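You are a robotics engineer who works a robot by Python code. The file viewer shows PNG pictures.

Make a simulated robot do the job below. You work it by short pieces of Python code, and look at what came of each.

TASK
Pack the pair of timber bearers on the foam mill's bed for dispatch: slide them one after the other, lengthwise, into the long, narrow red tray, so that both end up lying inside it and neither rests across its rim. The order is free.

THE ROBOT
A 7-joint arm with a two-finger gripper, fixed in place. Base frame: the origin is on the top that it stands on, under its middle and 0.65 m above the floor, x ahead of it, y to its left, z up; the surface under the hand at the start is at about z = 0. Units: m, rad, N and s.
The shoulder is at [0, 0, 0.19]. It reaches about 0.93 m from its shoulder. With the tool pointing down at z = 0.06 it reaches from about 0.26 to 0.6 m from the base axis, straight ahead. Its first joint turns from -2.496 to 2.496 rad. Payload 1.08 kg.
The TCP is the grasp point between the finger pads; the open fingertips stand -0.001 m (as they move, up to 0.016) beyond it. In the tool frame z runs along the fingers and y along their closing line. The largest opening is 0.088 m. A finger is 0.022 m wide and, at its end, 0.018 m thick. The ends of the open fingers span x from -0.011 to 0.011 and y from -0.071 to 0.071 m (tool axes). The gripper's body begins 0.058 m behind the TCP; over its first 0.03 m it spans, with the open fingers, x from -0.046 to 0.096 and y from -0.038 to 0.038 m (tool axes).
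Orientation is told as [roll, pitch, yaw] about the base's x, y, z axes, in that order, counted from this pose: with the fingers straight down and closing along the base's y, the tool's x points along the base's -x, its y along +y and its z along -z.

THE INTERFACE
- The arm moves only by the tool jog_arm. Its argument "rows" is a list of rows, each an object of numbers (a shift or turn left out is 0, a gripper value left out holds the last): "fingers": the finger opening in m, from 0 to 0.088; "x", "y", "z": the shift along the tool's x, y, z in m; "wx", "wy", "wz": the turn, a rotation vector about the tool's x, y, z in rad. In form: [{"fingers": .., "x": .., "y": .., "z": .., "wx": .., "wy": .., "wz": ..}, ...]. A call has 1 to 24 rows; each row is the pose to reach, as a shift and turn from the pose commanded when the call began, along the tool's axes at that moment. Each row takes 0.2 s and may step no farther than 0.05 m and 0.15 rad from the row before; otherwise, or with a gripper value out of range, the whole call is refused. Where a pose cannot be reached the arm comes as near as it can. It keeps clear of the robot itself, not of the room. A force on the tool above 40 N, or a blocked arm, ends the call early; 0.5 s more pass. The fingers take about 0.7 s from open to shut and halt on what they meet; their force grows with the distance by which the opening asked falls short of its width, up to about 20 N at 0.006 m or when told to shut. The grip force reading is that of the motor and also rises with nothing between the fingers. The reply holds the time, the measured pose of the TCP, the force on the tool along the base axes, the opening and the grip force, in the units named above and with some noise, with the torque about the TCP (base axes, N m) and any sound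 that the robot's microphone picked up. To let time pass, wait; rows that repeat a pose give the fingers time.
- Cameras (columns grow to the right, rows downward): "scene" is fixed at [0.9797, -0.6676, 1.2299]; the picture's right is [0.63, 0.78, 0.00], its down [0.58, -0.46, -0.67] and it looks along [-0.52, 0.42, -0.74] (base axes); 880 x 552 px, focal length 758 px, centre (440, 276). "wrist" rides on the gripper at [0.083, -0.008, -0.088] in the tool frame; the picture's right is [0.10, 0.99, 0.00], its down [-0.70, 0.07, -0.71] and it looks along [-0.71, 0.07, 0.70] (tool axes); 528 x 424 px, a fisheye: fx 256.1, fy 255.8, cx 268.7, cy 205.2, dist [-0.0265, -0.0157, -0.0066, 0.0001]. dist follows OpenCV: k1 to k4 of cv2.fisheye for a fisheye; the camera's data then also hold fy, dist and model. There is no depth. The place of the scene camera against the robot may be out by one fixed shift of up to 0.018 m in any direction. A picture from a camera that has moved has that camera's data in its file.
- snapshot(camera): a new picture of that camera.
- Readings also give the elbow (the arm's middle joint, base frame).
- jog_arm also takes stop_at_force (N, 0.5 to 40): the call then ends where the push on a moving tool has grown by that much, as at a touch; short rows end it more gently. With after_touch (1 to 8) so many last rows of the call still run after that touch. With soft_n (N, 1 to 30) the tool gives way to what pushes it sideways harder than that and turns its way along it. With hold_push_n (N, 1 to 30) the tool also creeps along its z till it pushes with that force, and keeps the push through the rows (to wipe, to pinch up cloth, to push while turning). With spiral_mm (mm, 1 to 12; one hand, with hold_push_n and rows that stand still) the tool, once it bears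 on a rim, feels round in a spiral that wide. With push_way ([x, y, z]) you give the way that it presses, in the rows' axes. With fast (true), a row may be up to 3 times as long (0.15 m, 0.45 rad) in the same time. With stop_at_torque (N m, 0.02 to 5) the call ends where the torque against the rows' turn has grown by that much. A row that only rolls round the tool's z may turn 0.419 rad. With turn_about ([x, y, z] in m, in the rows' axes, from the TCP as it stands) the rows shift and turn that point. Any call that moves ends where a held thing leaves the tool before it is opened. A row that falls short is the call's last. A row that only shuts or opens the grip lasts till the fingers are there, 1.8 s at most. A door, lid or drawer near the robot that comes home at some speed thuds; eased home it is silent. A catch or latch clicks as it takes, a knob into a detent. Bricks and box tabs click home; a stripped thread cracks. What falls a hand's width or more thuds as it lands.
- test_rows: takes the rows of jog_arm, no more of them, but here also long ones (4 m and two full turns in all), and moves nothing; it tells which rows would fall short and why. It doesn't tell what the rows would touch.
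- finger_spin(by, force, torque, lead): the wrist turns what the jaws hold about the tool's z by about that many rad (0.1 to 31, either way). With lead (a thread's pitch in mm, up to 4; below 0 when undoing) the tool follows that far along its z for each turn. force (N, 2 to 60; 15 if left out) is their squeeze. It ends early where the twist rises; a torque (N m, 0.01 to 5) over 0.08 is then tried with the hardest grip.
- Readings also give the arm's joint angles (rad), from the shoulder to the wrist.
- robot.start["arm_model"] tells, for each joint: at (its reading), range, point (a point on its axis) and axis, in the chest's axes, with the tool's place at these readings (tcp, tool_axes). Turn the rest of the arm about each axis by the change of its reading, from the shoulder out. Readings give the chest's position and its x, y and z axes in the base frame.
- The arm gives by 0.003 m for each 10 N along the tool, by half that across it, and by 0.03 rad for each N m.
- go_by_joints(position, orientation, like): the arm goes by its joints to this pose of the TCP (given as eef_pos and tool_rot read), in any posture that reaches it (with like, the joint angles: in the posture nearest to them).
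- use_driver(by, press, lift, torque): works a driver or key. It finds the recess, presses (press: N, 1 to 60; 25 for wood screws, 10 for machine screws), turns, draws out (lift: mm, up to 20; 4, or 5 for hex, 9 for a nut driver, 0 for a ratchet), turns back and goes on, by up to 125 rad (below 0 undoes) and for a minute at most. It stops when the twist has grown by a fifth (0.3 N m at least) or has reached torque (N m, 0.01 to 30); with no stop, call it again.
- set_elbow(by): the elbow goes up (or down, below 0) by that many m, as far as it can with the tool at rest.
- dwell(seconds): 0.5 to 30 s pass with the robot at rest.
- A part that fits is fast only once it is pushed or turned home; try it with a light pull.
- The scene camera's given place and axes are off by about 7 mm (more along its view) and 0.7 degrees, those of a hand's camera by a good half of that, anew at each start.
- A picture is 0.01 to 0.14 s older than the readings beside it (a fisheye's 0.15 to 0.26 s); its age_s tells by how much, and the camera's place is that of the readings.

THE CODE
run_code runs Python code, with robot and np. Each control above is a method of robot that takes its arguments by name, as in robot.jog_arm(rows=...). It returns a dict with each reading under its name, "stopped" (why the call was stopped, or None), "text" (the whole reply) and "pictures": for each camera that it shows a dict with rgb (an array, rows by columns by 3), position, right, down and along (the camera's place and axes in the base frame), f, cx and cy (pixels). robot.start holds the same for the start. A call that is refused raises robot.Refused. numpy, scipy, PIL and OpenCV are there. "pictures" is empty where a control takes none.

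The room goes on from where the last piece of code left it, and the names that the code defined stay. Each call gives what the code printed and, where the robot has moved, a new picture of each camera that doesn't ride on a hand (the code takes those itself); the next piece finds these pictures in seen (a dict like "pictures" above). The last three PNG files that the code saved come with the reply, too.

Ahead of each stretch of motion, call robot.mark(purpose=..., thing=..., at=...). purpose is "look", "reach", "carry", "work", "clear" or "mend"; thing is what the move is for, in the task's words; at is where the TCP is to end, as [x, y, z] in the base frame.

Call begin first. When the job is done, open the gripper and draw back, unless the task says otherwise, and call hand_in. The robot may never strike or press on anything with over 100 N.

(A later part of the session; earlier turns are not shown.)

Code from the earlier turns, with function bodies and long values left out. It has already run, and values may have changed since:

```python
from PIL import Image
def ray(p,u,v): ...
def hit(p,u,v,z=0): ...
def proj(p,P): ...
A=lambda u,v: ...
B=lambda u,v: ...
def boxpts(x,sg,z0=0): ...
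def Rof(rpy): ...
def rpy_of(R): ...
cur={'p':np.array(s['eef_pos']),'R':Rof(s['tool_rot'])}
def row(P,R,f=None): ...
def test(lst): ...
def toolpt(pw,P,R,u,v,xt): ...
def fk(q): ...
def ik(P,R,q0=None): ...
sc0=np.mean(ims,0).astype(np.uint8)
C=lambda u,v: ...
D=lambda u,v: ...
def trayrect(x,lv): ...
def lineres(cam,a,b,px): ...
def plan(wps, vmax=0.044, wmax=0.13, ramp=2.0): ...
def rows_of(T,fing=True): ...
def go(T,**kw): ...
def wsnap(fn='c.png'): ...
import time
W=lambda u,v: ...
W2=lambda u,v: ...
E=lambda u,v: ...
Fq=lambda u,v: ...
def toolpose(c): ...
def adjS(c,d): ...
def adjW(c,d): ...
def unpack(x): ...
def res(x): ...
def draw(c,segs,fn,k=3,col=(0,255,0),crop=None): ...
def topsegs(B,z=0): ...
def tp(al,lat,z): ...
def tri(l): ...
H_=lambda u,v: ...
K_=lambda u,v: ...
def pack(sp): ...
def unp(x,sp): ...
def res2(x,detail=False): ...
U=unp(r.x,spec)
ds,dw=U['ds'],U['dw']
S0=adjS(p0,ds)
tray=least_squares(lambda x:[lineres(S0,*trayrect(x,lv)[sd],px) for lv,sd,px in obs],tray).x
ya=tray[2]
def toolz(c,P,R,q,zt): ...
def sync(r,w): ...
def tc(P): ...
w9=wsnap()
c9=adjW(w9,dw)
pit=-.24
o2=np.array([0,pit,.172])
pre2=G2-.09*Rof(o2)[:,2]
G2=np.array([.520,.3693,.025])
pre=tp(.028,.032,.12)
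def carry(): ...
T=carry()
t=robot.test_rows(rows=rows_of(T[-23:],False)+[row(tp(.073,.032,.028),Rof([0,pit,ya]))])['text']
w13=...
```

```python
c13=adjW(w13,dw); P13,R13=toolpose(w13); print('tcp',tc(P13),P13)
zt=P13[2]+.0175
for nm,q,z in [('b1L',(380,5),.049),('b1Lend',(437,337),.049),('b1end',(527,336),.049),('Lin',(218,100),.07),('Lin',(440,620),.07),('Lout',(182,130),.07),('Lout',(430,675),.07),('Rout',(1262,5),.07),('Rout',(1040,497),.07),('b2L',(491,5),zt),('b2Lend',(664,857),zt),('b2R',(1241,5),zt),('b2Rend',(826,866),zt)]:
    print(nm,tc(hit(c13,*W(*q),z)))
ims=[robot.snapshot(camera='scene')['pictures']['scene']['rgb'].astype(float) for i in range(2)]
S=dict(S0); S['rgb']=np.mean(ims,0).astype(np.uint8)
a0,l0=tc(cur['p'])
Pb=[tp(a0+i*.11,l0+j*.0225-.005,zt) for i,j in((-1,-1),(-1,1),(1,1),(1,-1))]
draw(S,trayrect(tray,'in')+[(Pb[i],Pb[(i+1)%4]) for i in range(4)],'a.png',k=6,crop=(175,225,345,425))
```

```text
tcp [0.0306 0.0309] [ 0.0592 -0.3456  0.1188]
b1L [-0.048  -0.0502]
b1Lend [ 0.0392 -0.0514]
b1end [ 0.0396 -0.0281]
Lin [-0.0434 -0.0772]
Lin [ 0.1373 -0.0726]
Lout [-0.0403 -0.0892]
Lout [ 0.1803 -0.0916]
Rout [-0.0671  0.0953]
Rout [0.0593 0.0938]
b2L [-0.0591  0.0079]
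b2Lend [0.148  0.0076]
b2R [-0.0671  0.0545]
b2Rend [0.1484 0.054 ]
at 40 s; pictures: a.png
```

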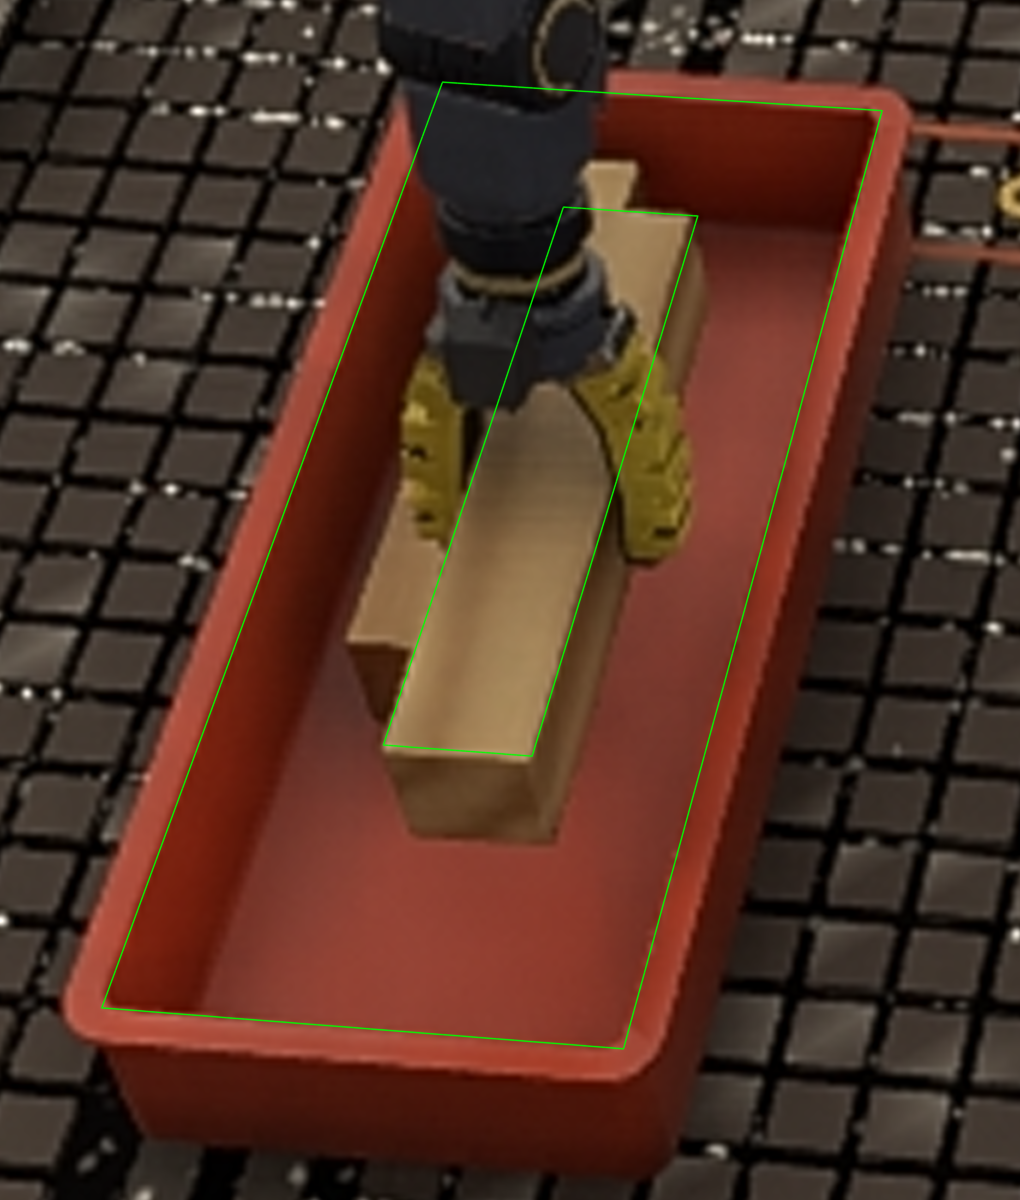

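```python
o3=[.002,-.242,ya-.003]
T=plan([(tp(.063,.0303,.073),o3,None),(tp(.071,.0303,.042),o3,None),(tp(.0715,.0303,.026),o3,None)],vmax=.012)
t=robot.test_rows(rows=rows_of(T,False))['text']; print(t)
if t.startswith('every'):
    robot.mark(purpose='carry',thing='second timber bearer',at=tp(.0715,.0303,.031).tolist())
    r=go(T,stop_at_force=3.5)
    w14=wsnap(); sync(r,w14); print(tc(cur['p']),cur['p'],cur['o'])
```

```text
every row is in reach
time_s: 44.6
eef_pos: [0.0876, -0.3732, 0.0321]
tool_rot: [0.001, -0.243, -0.765]
wrist_force: [0.6, -0.6, -2.0]
ft_torque: [0.01, 0.03, 0.02]
gripper_width: 0.0447
grip_force: 18.3
joint angles: [1.382, 0.298, 0.108, 0.532, -0.532, -0.024, -0.262]
elbow: [0.0261, -0.3182, 0.419]
joints allow a turn about the tool's z of: [5.76, -4.189]
chest position: [-0.0008, 0.0004, 0.2754]
chest axes: [[1.0, 0.0, 0.0], [0.0, 1.0, 0.0], [0.0, 0.0, 1.0]]
stops so far: 1, the hardest at 43 N
stopped in row 11: the force on the tool changed by as much as was asked; the commanded pose now lies on the row's line, as far along as the tool got
[0.0708 0.0311] [ 0.0882 -0.3734  0.0321] [ 0.0009 -0.243  -0.767 ]
at 45 s; pictures: scene, c.png
```

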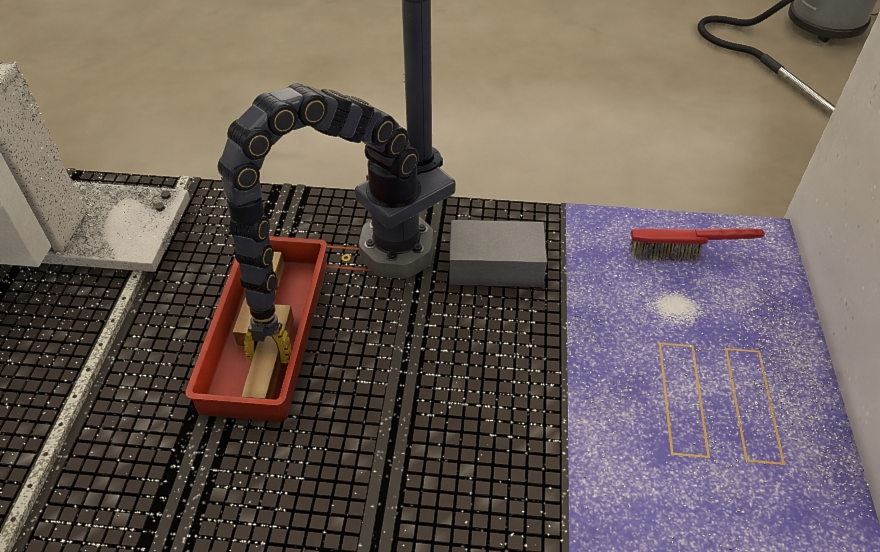

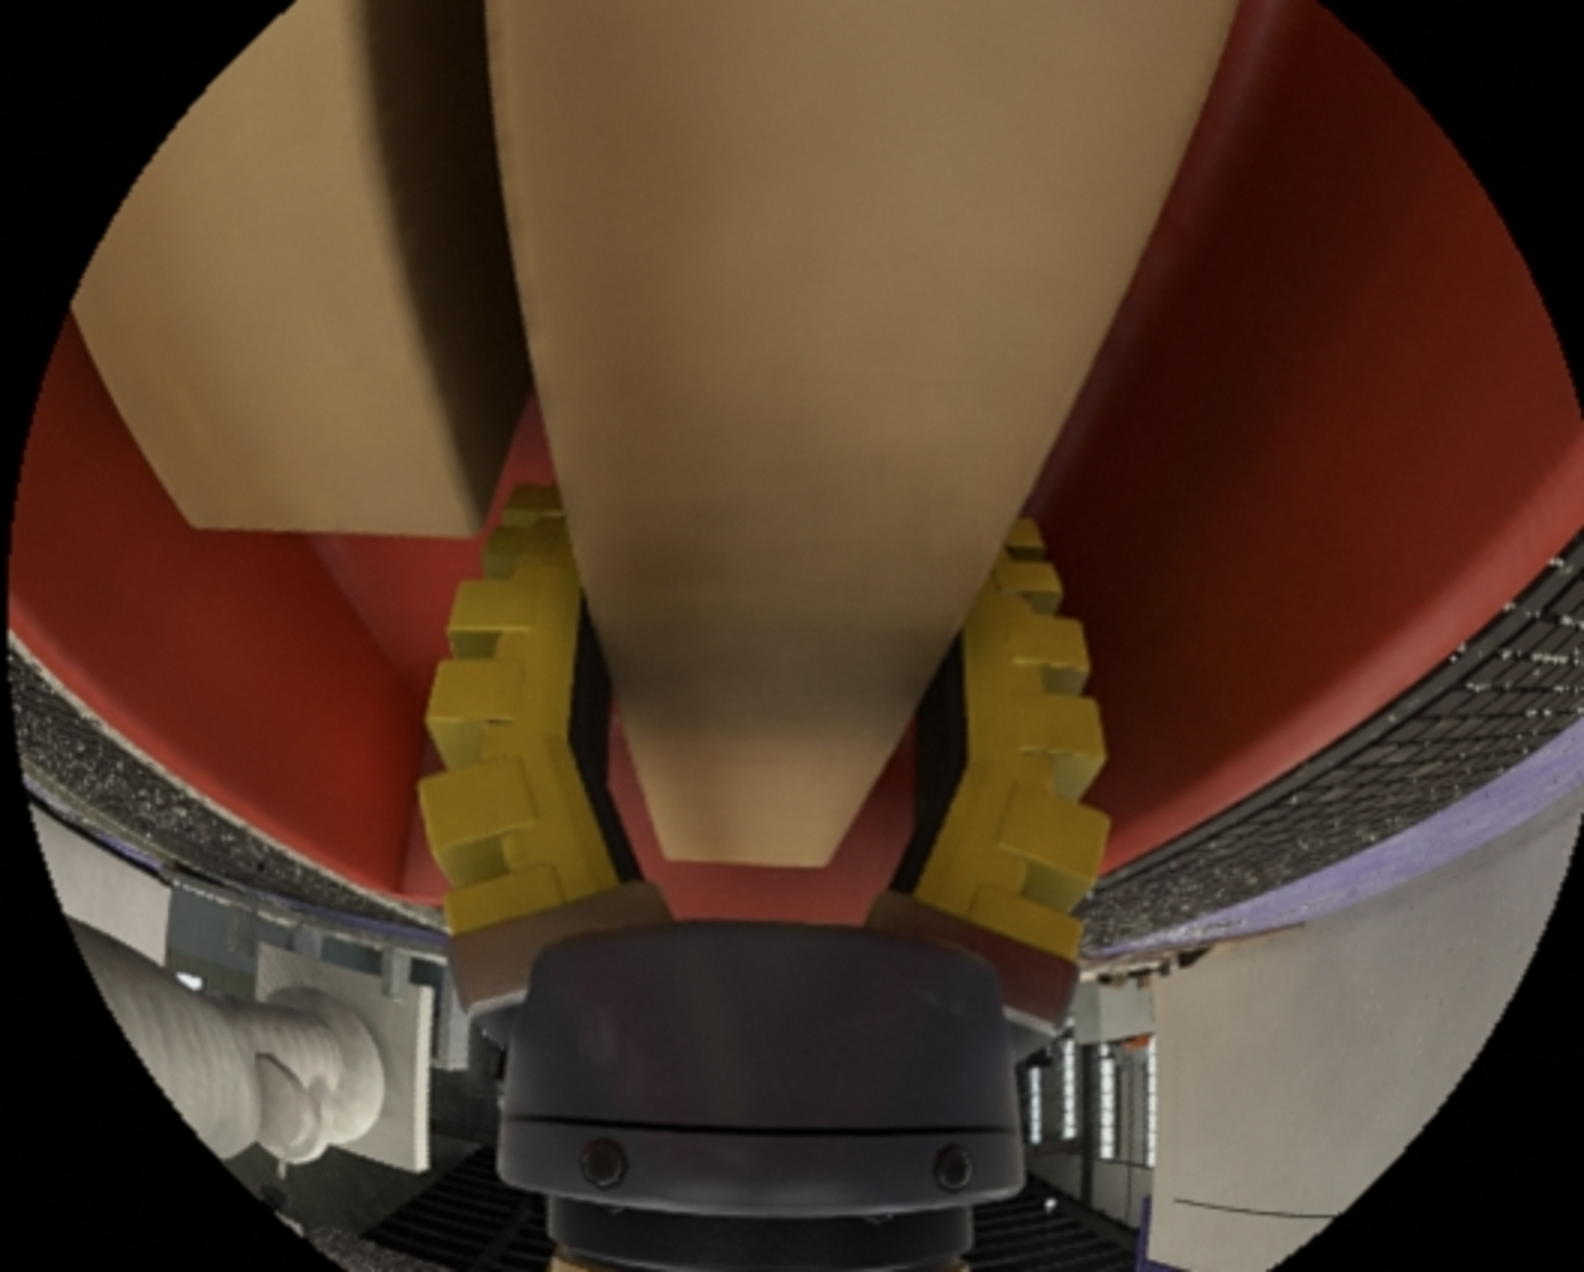

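```python
fin=np.array([.19,-.33,.21])
cur['f']=.052
T=plan([(tp(.069,.0305,.09),o3,.052),(tp(.08,.045,.15),[0,-.15,ya],.07),(fin,[0,0,ya],.088)],vmax=.03)
t=robot.test_rows(rows=rows_of(T))['text']; print(t)
if t.startswith('every'):
    robot.mark(purpose='clear',thing='second timber bearer',at=fin.tolist())
    r=robot.jog_arm(rows=[{'fingers':0.052}]); print(r['gripper_width'],r['grip_force'],r['wrist_force'])
    if r['gripper_width']>.048 and r['grip_force']<8:
        r=go(T)
    w15=wsnap()
    ims=[robot.snapshot(camera='scene')['pictures']['scene']['rgb'].astype(float) for i in range(2)]
    S=dict(S0); S['rgb']=np.mean(ims,0).astype(np.uint8)
    draw(S,trayrect(tray,'in'),'a.png',k=6,crop=(175,225,345,425))
    Image.fromarray(np.clip(np.abs(S['rgb'].astype(float)-sc0)*3,0,255).astype(np.uint8)).save('b.png')
```

```text
every row is in reach
0.0539 3.5 [-0.2, -0.1, 0.7]
time_s: 48.1
eef_pos: [0.1901, -0.333, 0.2093]
tool_rot: [0.004, 0.005, -0.779]
wrist_force: [0.2, 0.3, -1.2]
ft_torque: [0.01, 0.0, 0.02]
gripper_width: 0.0878
grip_force: 0.1
joint angles: [0.953, 0.155, 0.141, 0.457, -0.332, 0.286, -0.082]
elbow: [0.1064, -0.2351, 0.5569]
joints allow a turn about the tool's z of: [3.665, -3.142]
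chest position: [-0.0008, 0.0004, 0.2754]
chest axes: [[1.0, 0.0, 0.0], [0.0, 1.0, 0.0], [0.0, 0.0, 1.0]]
stops so far: 1, the hardest at 43 N
at 48 s; pictures: scene, c.png, a.png, b.png
```

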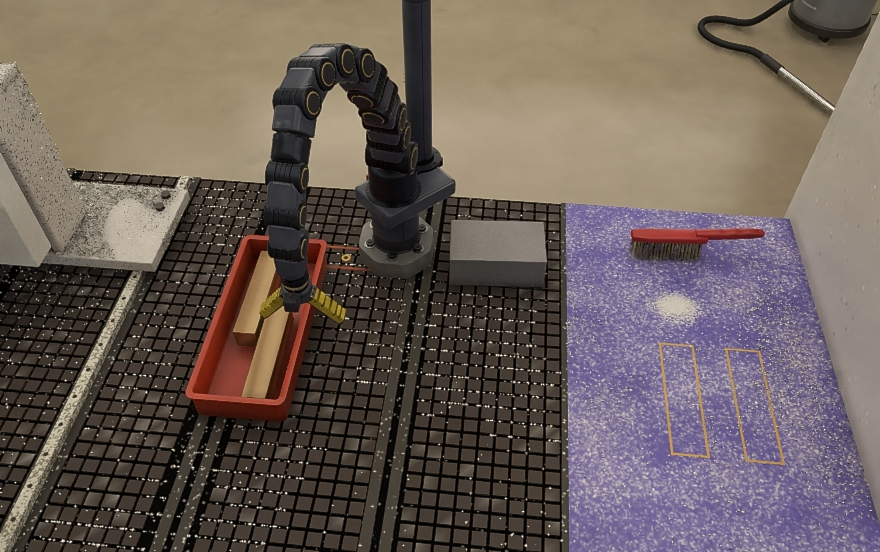

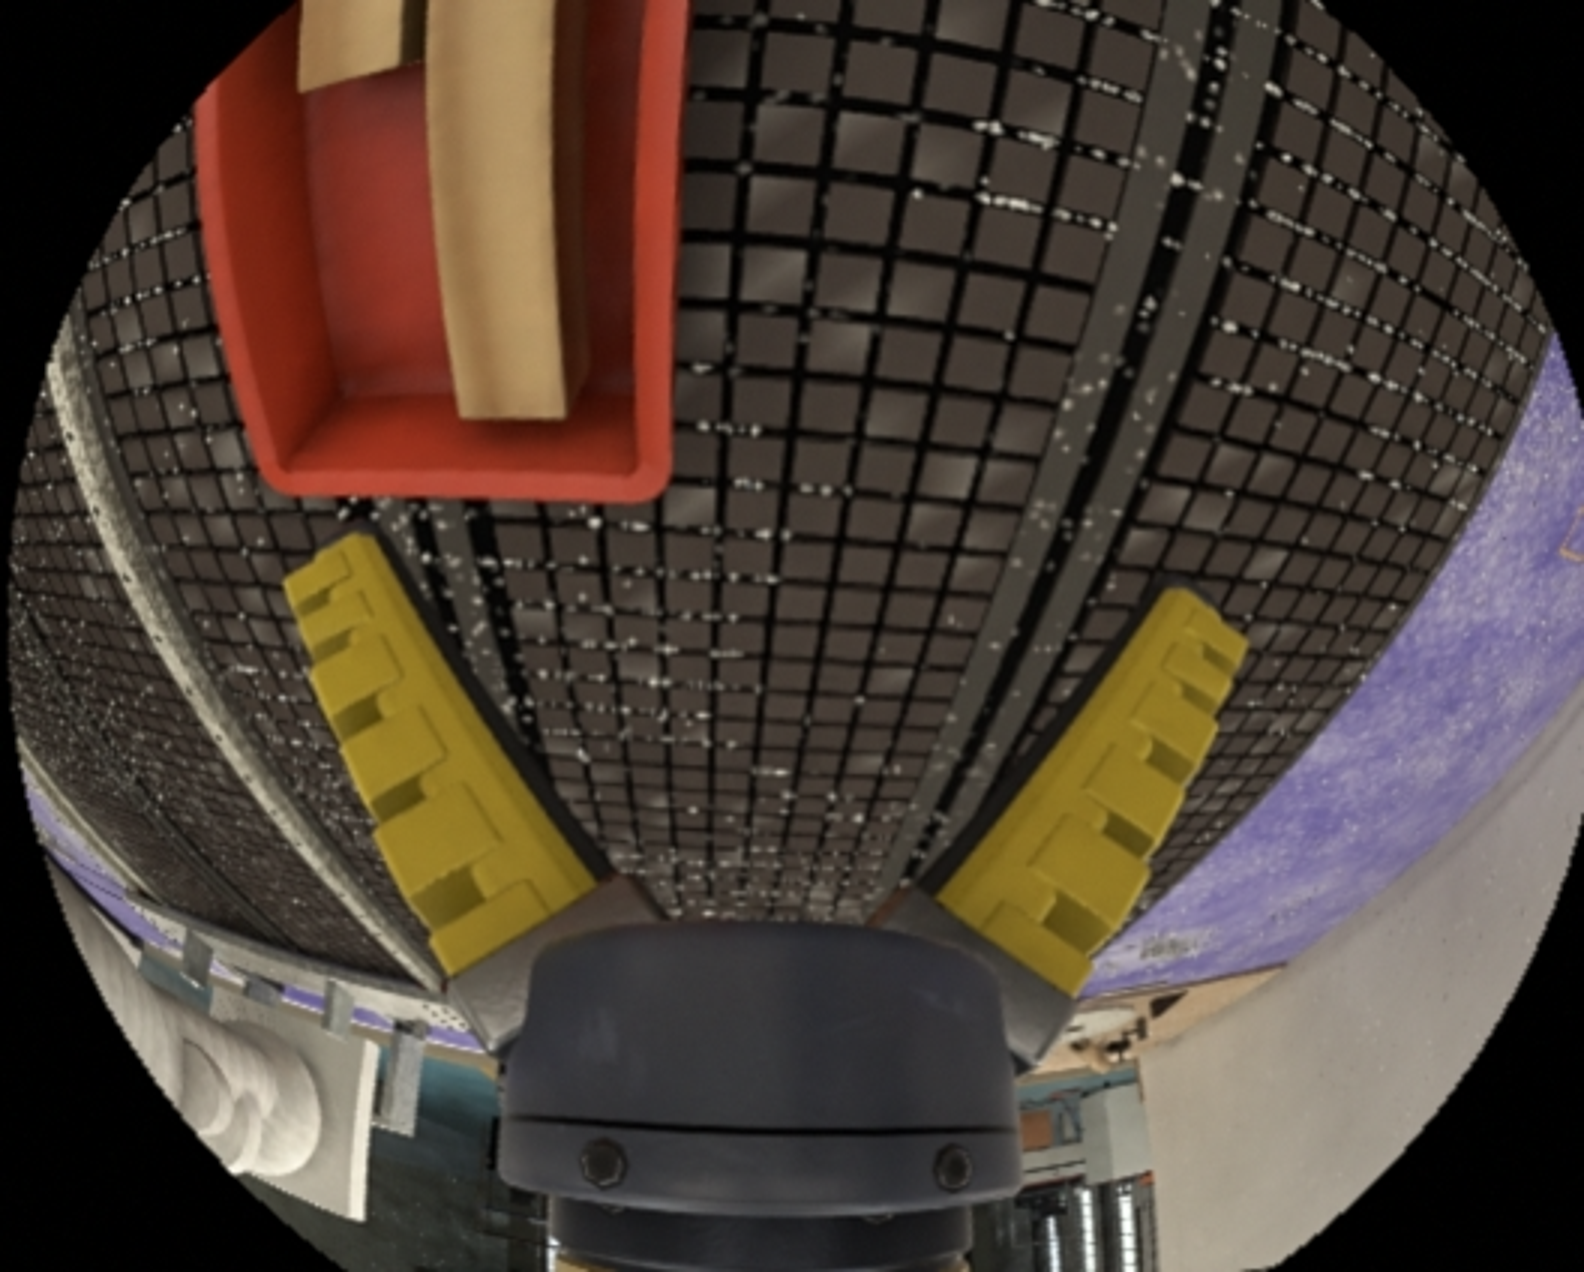

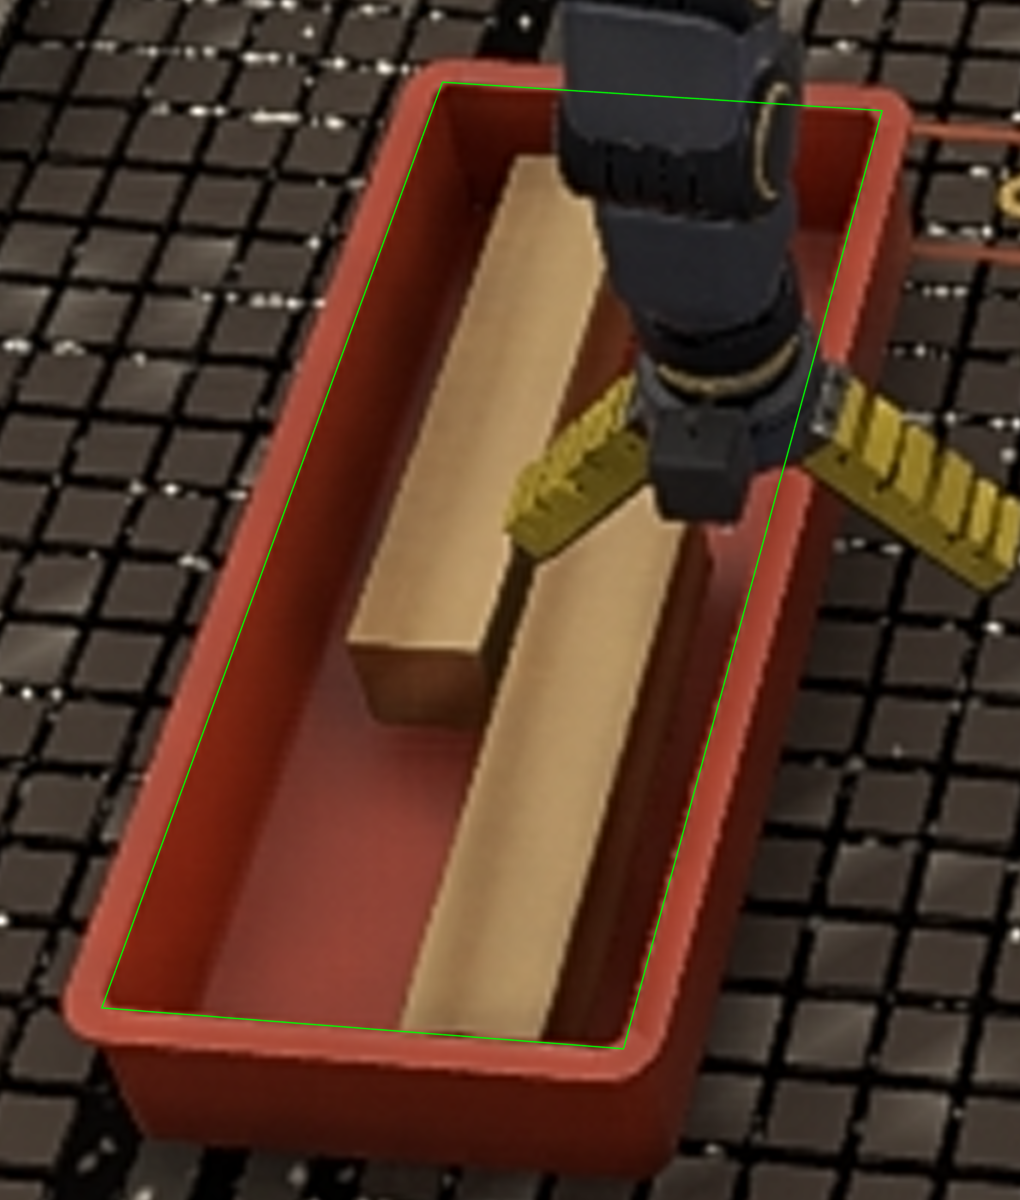

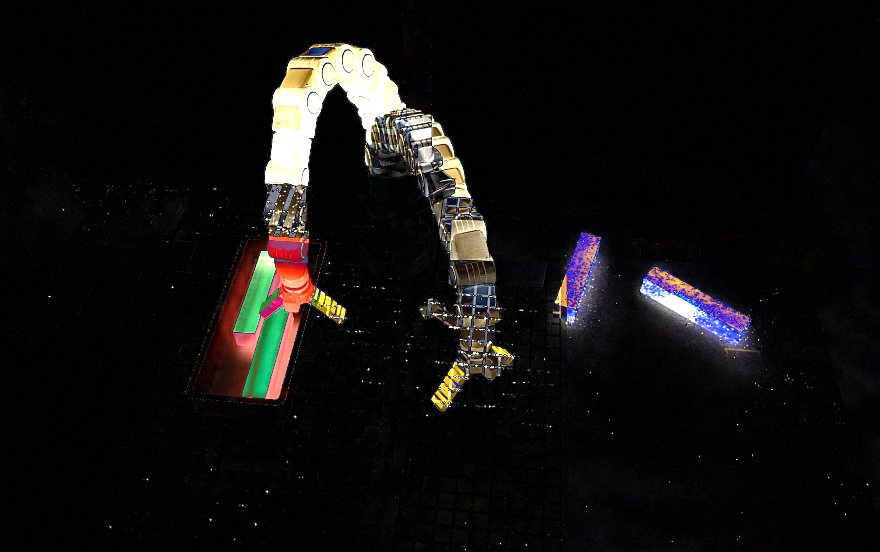

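Request:
hand_in()

```text
Handed in.
```

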